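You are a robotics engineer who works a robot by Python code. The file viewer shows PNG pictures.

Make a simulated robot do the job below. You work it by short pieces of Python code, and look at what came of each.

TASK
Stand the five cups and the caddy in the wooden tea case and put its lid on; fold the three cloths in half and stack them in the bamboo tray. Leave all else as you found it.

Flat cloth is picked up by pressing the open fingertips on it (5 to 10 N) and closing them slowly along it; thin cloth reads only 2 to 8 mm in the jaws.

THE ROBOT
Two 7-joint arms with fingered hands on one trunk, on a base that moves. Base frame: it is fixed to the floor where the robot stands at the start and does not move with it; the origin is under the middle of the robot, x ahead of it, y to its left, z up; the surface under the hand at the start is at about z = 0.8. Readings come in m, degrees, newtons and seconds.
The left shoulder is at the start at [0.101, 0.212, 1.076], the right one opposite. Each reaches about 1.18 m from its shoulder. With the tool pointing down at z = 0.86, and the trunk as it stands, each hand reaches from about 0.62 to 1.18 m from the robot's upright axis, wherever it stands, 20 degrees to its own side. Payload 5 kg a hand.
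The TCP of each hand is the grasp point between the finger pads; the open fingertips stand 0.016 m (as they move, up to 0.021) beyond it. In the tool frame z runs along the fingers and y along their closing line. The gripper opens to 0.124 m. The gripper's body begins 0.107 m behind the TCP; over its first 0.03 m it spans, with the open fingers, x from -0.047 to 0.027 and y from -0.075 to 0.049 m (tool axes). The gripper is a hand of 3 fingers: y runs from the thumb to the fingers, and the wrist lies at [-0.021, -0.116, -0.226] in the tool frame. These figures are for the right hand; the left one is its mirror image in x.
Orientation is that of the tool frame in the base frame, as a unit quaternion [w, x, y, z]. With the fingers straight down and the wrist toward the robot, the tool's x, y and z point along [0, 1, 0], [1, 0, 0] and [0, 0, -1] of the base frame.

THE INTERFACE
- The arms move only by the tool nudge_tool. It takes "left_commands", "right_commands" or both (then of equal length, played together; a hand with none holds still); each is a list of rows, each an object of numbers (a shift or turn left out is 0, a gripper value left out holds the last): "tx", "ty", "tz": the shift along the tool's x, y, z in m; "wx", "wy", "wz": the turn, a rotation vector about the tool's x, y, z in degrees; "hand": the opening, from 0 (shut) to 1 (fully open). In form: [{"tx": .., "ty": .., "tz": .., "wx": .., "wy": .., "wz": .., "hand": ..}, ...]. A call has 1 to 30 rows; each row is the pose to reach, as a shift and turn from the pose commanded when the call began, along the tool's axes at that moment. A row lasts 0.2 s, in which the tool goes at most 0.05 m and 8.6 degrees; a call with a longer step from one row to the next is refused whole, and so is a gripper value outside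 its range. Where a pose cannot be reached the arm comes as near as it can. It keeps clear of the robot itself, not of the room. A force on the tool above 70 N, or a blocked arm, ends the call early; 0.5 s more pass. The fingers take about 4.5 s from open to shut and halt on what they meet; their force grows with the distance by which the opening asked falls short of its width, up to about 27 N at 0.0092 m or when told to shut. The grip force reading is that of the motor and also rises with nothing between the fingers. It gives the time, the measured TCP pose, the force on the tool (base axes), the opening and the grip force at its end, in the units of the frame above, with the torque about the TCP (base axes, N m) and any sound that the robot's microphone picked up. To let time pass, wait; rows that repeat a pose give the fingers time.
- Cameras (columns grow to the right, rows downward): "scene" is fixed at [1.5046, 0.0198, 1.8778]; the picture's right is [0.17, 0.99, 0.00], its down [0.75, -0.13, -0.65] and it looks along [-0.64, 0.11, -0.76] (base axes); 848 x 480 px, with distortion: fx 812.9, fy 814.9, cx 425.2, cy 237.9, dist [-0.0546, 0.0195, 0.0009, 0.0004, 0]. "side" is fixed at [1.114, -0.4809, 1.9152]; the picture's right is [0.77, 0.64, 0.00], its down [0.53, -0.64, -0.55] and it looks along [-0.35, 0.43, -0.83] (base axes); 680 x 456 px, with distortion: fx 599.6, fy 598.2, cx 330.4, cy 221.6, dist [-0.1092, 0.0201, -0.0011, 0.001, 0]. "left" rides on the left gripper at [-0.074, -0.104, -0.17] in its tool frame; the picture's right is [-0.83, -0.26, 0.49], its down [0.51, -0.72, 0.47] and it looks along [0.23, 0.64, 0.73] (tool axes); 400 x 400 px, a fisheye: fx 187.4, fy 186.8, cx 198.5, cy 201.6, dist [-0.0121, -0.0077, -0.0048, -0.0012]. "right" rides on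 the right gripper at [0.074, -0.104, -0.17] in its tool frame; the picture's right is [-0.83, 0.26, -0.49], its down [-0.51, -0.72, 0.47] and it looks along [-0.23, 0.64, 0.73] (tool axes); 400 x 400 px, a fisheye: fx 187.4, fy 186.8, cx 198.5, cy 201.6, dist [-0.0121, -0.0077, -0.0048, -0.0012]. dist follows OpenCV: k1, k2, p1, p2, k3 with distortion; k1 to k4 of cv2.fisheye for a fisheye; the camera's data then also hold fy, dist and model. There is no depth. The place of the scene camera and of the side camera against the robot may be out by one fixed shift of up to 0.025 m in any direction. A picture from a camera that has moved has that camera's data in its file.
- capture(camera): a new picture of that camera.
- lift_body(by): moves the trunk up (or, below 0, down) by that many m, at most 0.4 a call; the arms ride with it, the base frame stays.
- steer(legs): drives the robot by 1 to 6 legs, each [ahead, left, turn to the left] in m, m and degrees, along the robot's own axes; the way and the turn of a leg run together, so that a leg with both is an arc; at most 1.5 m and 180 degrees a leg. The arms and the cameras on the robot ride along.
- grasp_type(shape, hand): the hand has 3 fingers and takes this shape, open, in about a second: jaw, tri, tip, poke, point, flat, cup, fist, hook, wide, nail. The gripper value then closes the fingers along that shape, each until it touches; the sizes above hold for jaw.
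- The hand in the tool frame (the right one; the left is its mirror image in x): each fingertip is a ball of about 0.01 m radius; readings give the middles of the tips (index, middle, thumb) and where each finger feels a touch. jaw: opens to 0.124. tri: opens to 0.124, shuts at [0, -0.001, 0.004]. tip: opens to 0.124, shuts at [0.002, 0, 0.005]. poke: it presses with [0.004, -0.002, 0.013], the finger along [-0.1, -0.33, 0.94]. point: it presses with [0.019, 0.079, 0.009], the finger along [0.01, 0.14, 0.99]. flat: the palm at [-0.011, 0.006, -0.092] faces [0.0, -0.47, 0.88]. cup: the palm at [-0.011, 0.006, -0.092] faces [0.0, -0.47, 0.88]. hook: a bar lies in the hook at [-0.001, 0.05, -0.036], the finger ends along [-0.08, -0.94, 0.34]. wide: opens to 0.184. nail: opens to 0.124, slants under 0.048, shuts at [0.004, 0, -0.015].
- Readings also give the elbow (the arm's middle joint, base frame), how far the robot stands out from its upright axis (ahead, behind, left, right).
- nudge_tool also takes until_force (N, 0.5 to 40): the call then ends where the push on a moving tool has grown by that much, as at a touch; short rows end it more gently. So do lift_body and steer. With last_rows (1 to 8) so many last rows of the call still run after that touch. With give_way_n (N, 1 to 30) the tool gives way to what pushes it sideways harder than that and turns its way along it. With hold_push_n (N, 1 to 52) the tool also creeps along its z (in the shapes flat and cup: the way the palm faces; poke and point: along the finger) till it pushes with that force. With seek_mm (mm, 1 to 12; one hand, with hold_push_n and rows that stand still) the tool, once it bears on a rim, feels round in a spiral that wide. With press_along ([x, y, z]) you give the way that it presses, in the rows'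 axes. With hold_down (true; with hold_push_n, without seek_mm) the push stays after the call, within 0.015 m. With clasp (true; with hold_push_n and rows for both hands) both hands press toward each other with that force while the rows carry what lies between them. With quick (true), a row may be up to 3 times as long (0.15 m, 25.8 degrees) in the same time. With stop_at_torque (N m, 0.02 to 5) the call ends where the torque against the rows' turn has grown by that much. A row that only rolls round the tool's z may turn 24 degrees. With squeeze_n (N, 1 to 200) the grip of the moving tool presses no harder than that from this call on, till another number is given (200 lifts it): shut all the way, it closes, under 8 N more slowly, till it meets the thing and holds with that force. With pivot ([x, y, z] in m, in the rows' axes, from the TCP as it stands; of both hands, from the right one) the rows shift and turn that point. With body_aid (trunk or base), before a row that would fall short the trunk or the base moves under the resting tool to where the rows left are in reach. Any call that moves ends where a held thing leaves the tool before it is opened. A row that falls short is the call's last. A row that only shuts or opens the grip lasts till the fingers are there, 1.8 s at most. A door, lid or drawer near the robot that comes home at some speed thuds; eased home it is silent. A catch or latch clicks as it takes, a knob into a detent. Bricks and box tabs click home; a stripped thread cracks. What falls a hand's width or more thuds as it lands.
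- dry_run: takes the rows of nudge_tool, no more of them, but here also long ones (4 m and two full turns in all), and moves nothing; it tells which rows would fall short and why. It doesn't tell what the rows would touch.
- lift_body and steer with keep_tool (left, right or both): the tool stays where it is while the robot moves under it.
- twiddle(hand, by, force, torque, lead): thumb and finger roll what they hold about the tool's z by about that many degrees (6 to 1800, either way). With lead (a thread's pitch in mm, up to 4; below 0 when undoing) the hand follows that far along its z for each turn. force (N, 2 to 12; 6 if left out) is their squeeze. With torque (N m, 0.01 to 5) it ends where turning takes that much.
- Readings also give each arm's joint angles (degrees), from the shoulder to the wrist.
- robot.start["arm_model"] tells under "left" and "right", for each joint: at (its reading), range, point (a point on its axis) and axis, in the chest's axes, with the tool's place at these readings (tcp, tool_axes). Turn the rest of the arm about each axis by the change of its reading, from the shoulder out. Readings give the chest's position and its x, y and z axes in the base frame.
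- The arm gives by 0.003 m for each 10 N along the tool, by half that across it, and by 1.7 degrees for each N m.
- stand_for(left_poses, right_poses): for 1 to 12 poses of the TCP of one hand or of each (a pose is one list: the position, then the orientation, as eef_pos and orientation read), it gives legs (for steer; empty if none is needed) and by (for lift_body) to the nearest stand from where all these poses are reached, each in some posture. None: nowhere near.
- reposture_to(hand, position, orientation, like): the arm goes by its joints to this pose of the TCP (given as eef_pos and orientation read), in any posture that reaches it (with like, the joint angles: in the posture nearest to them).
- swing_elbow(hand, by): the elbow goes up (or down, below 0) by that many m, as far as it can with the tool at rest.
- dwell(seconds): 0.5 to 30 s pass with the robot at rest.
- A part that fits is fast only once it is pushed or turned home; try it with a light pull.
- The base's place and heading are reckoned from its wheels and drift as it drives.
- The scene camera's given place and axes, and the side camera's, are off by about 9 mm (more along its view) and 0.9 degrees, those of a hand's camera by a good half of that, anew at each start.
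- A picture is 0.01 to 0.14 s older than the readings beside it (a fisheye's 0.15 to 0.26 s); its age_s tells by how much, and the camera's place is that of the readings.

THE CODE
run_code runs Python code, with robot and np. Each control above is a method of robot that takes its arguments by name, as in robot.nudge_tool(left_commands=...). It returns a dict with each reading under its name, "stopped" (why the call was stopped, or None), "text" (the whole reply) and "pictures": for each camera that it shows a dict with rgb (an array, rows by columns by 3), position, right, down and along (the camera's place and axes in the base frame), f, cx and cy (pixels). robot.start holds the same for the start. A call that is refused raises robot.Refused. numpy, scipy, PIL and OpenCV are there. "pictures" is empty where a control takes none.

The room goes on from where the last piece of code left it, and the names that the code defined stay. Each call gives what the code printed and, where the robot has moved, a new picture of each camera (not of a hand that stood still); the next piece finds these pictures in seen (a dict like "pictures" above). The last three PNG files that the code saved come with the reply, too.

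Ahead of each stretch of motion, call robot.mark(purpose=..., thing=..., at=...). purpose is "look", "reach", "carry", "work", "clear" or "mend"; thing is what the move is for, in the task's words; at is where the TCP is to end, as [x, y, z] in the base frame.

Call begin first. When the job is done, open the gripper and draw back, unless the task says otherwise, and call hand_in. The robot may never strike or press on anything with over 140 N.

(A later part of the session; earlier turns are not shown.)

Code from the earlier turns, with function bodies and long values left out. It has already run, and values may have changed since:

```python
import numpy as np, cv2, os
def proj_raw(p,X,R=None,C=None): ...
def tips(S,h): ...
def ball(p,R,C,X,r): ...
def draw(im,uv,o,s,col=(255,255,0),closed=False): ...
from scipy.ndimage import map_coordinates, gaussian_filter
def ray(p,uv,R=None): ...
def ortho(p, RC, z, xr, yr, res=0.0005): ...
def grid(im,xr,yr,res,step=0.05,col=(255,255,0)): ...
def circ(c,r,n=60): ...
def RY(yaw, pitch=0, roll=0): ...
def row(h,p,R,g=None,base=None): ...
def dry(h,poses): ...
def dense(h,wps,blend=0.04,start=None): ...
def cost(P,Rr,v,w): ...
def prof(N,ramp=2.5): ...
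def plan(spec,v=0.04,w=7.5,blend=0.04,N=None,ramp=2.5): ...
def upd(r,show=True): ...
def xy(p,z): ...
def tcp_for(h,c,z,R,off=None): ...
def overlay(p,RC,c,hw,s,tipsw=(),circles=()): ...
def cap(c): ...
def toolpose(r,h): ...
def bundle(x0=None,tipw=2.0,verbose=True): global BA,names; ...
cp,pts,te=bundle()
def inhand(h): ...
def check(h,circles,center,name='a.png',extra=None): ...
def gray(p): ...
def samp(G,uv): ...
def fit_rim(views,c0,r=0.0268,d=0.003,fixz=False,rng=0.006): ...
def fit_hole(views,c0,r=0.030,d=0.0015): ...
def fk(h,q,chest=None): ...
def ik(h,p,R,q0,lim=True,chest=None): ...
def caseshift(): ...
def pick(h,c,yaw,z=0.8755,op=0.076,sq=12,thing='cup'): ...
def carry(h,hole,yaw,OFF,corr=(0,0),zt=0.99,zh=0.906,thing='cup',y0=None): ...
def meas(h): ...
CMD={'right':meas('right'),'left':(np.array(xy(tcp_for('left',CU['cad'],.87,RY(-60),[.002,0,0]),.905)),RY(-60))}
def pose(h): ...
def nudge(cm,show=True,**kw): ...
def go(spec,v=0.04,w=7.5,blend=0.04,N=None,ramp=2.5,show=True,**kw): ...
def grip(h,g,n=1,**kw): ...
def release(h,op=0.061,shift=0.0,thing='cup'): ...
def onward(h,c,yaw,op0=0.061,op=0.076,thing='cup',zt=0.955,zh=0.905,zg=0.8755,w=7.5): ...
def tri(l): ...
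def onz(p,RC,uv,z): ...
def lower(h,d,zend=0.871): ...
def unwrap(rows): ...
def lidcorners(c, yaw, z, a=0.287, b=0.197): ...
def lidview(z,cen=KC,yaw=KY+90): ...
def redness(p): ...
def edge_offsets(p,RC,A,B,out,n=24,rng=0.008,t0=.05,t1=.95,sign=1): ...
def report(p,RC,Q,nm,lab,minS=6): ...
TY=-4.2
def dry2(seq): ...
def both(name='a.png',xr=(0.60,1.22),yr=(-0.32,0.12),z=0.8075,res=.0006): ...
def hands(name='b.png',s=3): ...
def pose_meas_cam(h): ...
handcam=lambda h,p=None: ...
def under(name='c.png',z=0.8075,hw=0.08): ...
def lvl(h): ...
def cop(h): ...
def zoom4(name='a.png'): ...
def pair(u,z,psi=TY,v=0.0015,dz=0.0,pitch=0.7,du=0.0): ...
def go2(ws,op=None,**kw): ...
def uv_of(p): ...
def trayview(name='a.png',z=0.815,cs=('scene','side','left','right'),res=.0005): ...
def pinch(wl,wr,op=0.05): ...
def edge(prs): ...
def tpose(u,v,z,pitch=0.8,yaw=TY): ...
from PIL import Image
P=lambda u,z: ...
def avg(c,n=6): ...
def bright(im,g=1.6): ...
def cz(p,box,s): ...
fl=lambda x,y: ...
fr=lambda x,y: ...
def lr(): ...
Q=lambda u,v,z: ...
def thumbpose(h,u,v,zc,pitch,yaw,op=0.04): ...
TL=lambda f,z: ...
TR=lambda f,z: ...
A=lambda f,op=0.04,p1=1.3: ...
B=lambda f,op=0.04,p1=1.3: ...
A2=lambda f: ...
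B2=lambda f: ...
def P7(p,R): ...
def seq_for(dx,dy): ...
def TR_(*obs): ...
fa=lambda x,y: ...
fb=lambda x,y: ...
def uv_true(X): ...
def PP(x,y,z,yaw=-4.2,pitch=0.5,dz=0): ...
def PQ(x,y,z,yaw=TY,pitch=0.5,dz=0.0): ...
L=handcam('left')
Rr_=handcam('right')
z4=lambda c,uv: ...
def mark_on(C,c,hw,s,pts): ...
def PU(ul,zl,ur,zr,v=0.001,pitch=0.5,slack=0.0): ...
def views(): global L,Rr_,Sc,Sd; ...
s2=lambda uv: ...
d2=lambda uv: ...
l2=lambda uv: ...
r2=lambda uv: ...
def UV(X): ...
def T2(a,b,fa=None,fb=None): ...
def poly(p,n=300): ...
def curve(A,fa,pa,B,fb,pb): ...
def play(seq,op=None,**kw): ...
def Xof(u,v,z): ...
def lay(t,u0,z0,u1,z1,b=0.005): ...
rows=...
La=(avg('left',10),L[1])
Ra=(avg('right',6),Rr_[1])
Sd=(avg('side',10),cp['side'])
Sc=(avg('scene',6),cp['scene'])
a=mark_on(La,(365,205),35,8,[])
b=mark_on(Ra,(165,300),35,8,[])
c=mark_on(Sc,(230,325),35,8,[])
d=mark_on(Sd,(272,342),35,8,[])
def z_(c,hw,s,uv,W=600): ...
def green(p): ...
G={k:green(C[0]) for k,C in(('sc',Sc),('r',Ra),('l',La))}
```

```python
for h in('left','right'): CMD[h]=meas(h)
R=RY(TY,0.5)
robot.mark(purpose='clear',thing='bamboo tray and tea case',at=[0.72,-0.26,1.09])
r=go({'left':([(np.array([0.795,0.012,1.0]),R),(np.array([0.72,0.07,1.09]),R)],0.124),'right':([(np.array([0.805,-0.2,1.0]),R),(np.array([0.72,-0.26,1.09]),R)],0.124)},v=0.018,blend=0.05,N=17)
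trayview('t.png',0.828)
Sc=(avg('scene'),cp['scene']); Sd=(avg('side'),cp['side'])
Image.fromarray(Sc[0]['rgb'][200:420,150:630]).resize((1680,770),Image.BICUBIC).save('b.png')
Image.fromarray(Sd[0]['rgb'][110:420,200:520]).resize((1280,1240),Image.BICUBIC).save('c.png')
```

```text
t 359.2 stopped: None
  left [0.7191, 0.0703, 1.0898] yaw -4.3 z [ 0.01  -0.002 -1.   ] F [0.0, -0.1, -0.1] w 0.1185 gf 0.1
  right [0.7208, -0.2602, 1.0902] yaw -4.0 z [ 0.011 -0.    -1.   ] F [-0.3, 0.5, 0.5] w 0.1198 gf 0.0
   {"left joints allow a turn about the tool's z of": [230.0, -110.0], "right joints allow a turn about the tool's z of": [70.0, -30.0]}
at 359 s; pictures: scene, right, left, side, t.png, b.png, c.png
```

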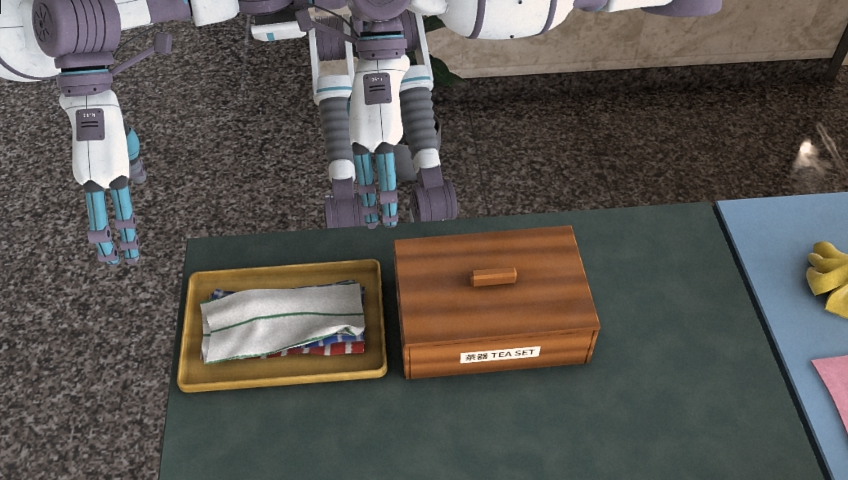

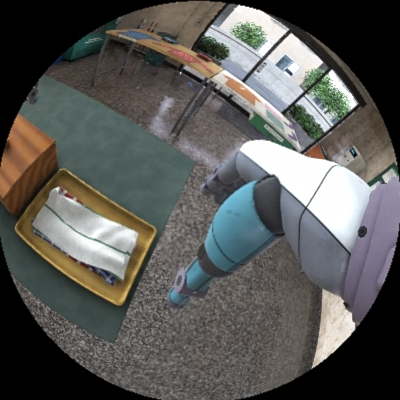

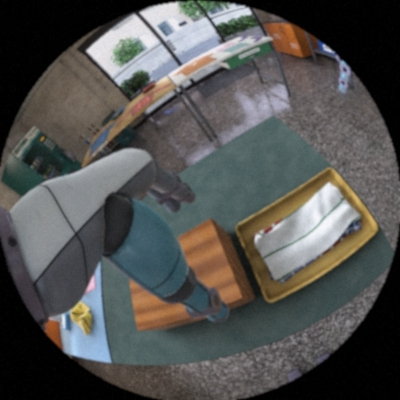

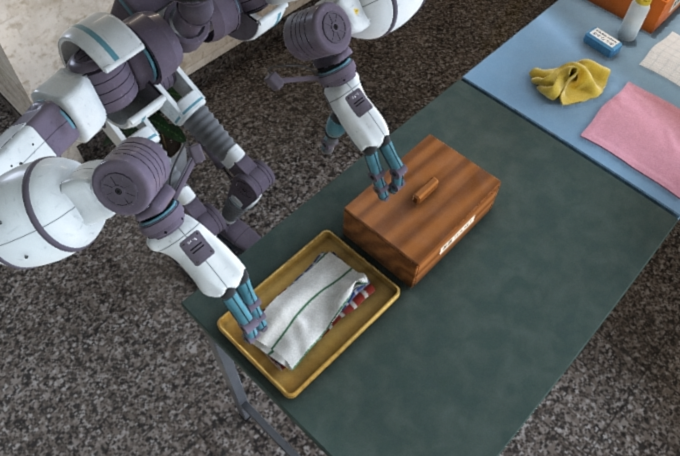

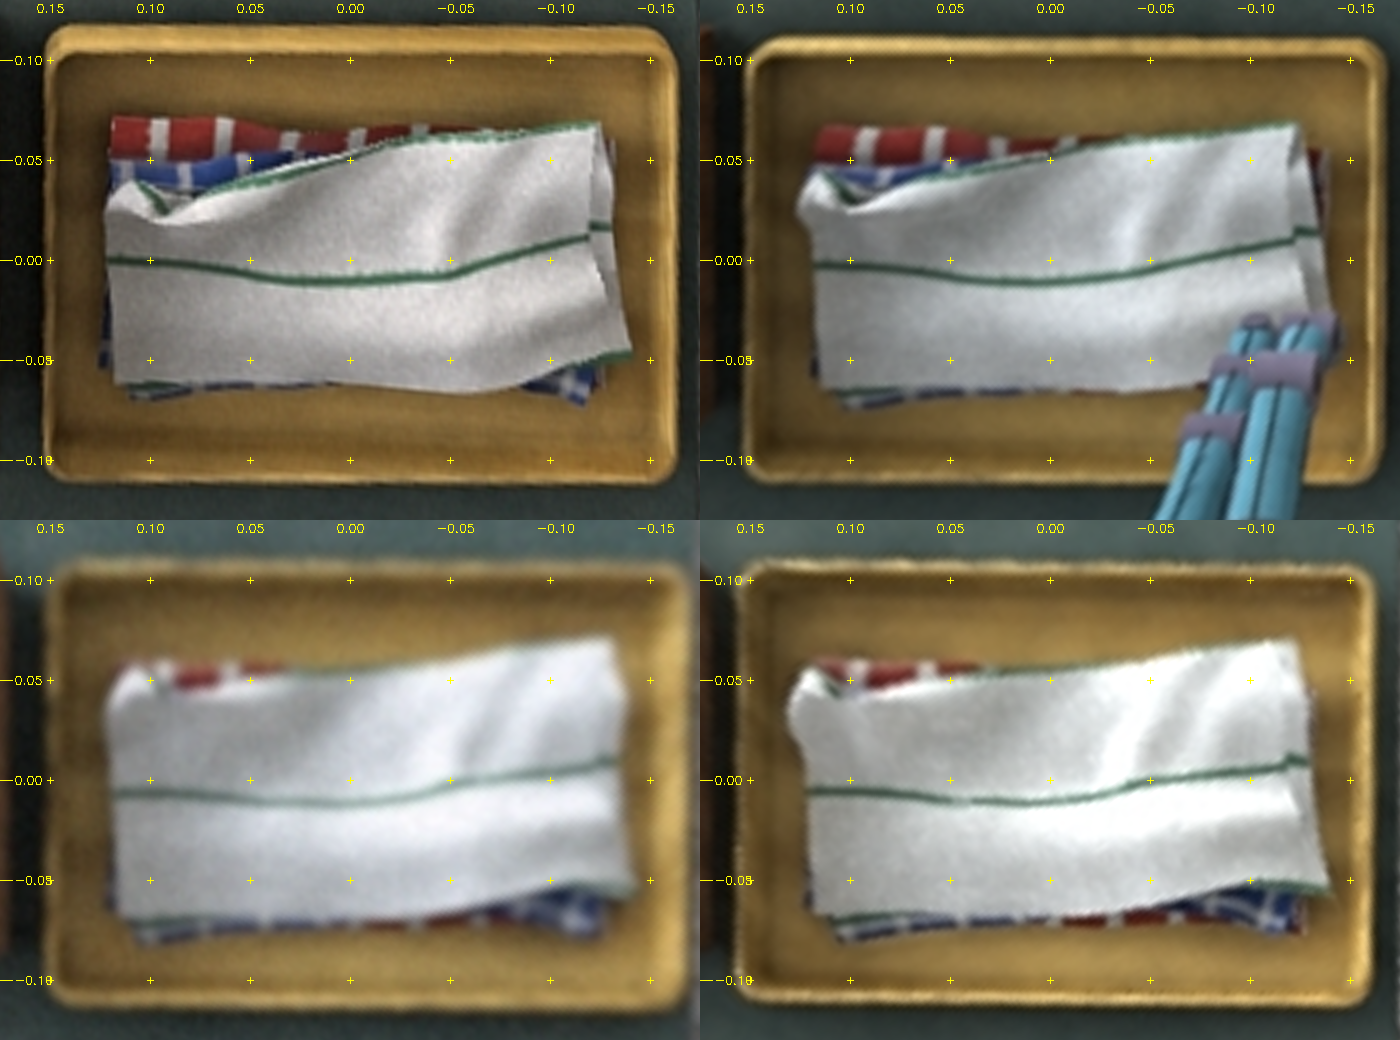

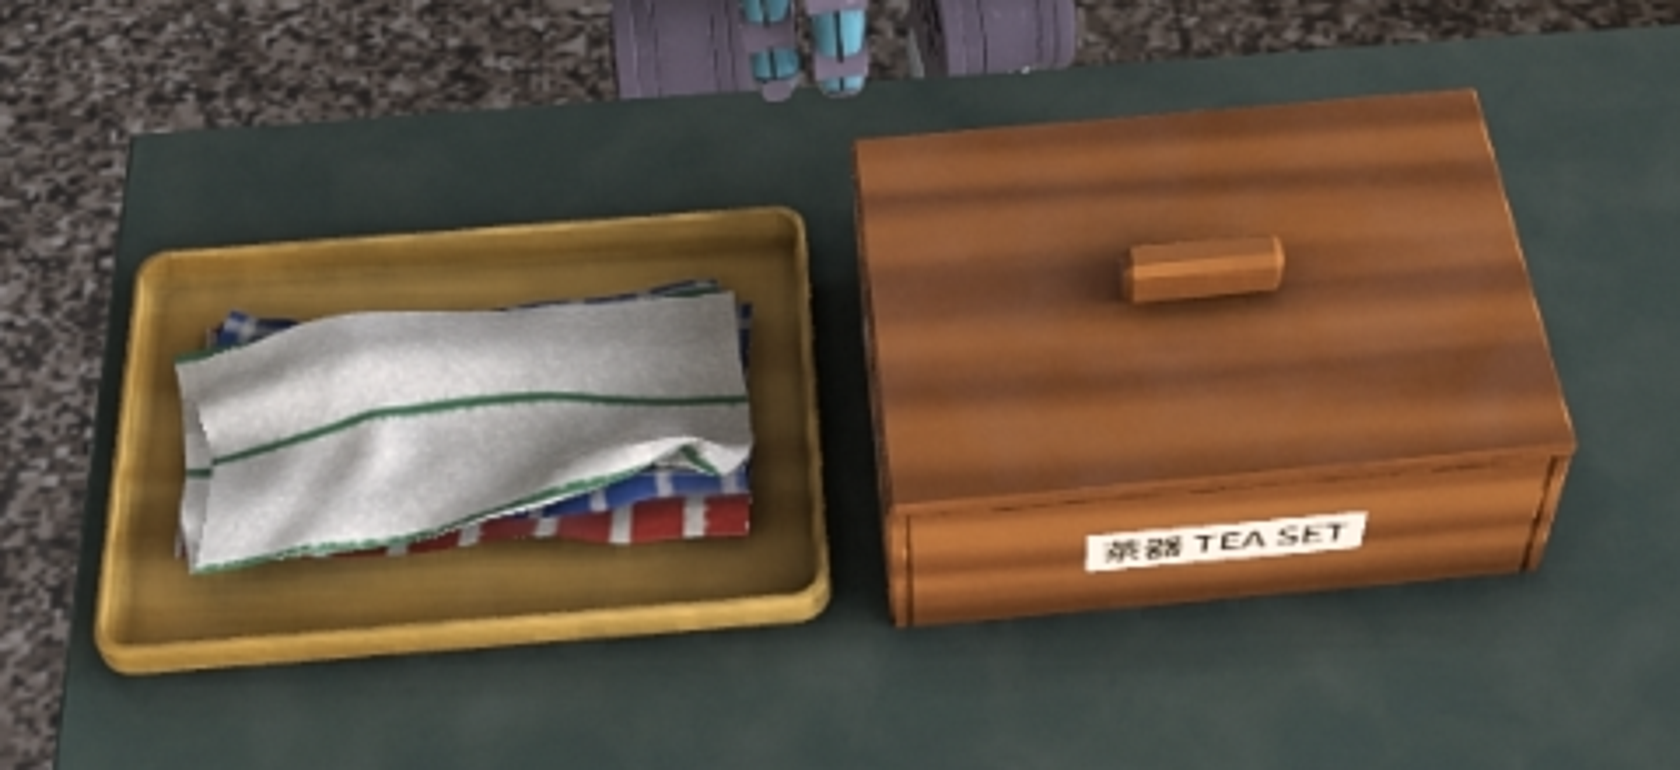

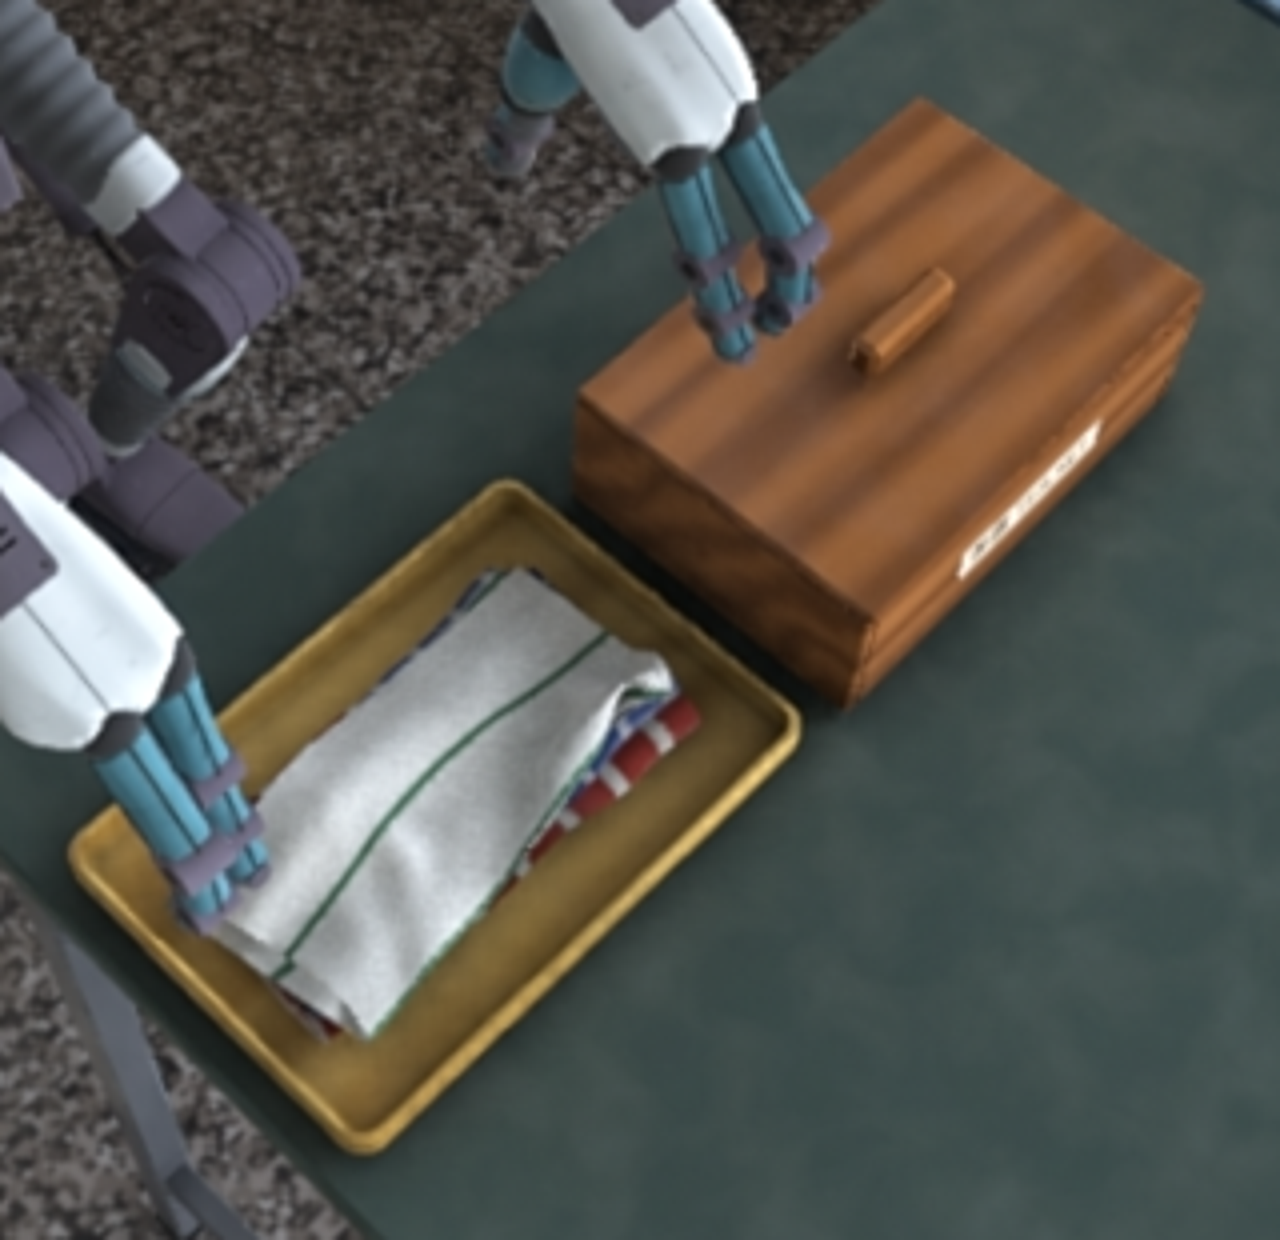

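```python
P0=robot.start['pictures']
Image.fromarray(np.vstack([P0['scene']['rgb'],Sc[0]['rgb']])).resize((1272,1440),Image.BICUBIC).save('a.png')
Image.fromarray(np.hstack([P0['side']['rgb'],Sd[0]['rgb']])).save('b.png')
```

```text
at 359 s; pictures: a.png, b.png
```

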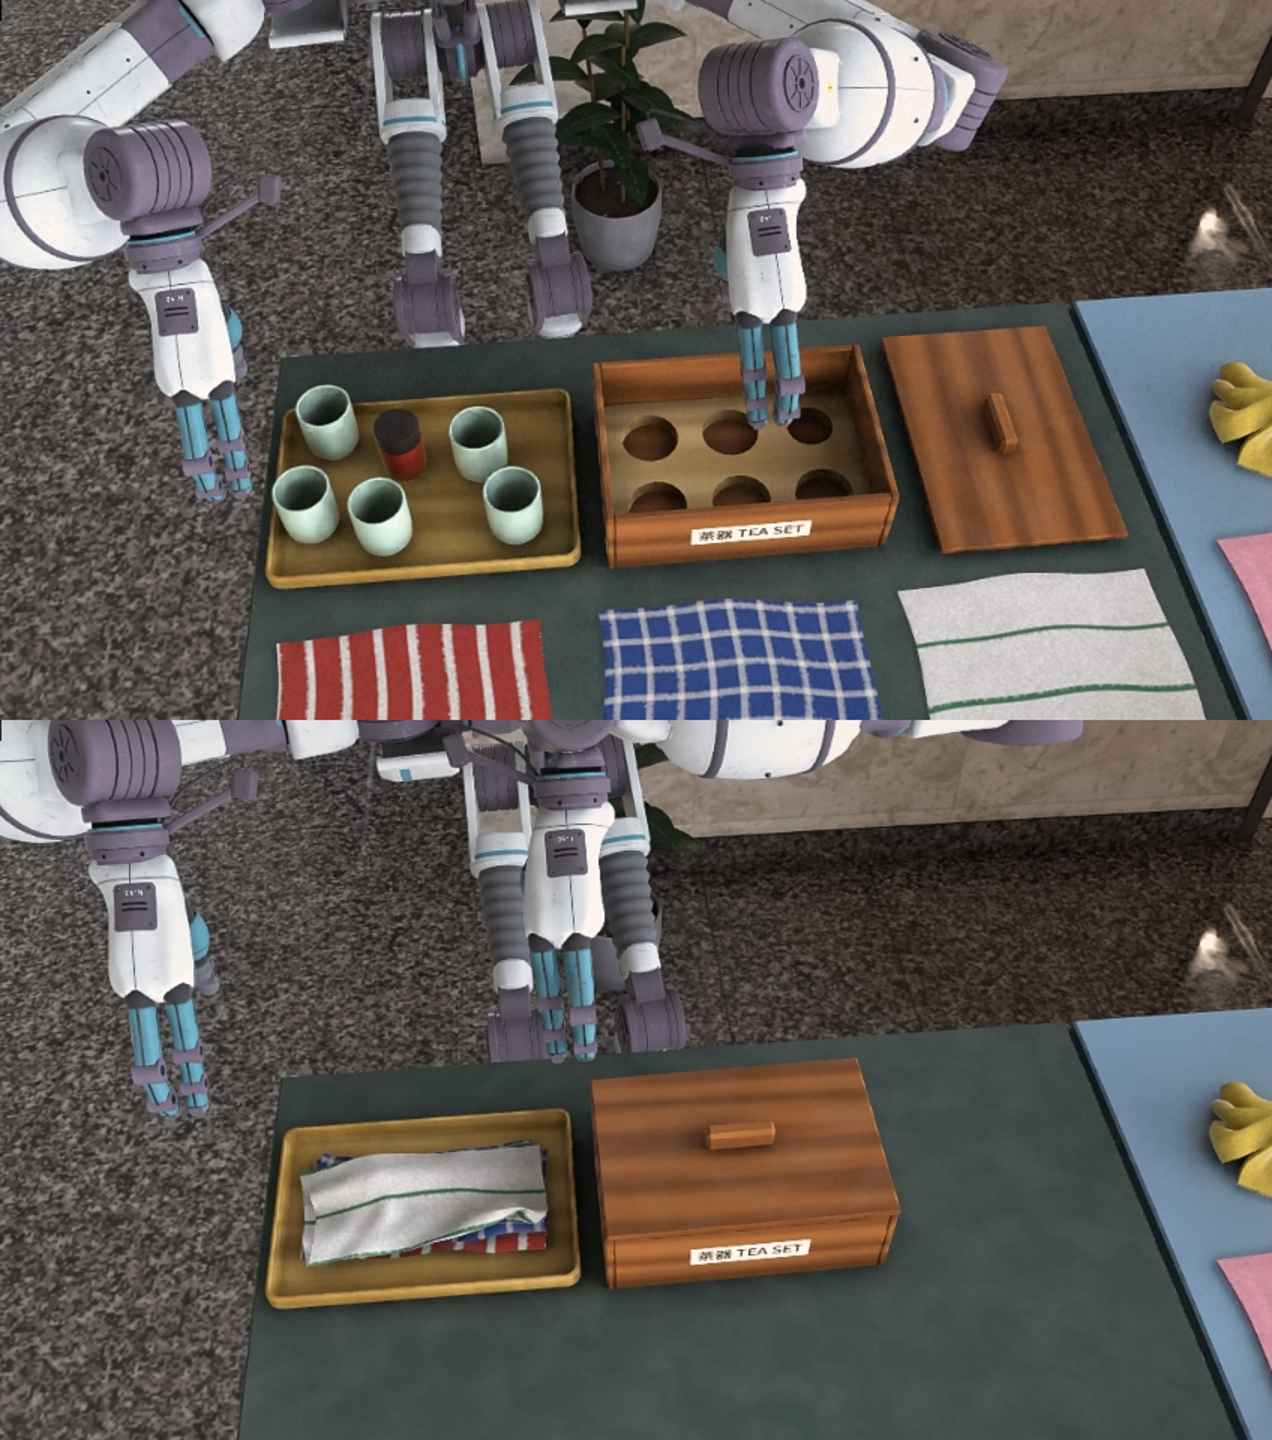

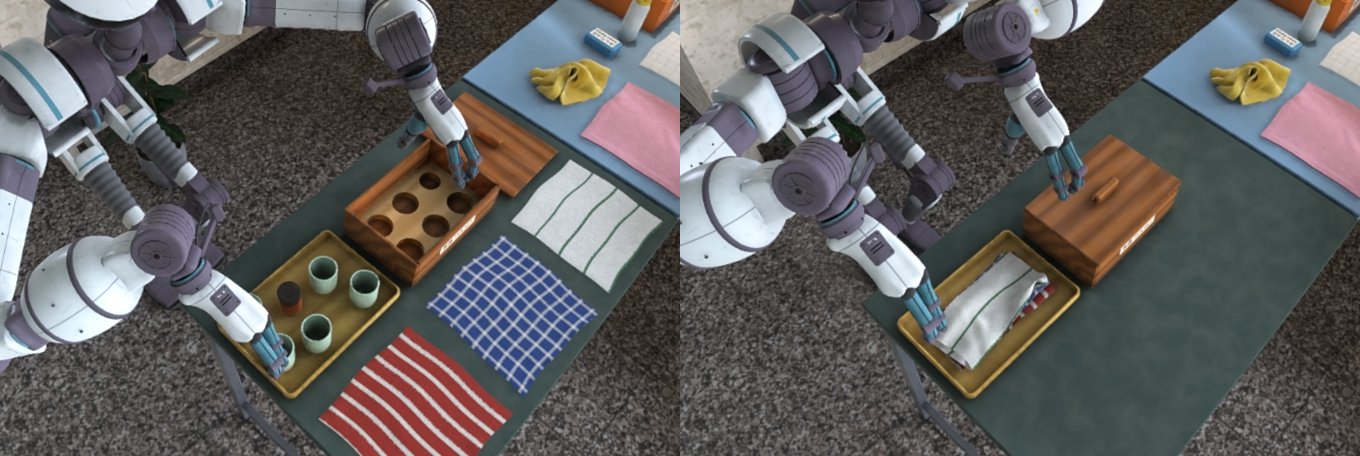

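Request:
hand_in()

```text
Handed in.
```

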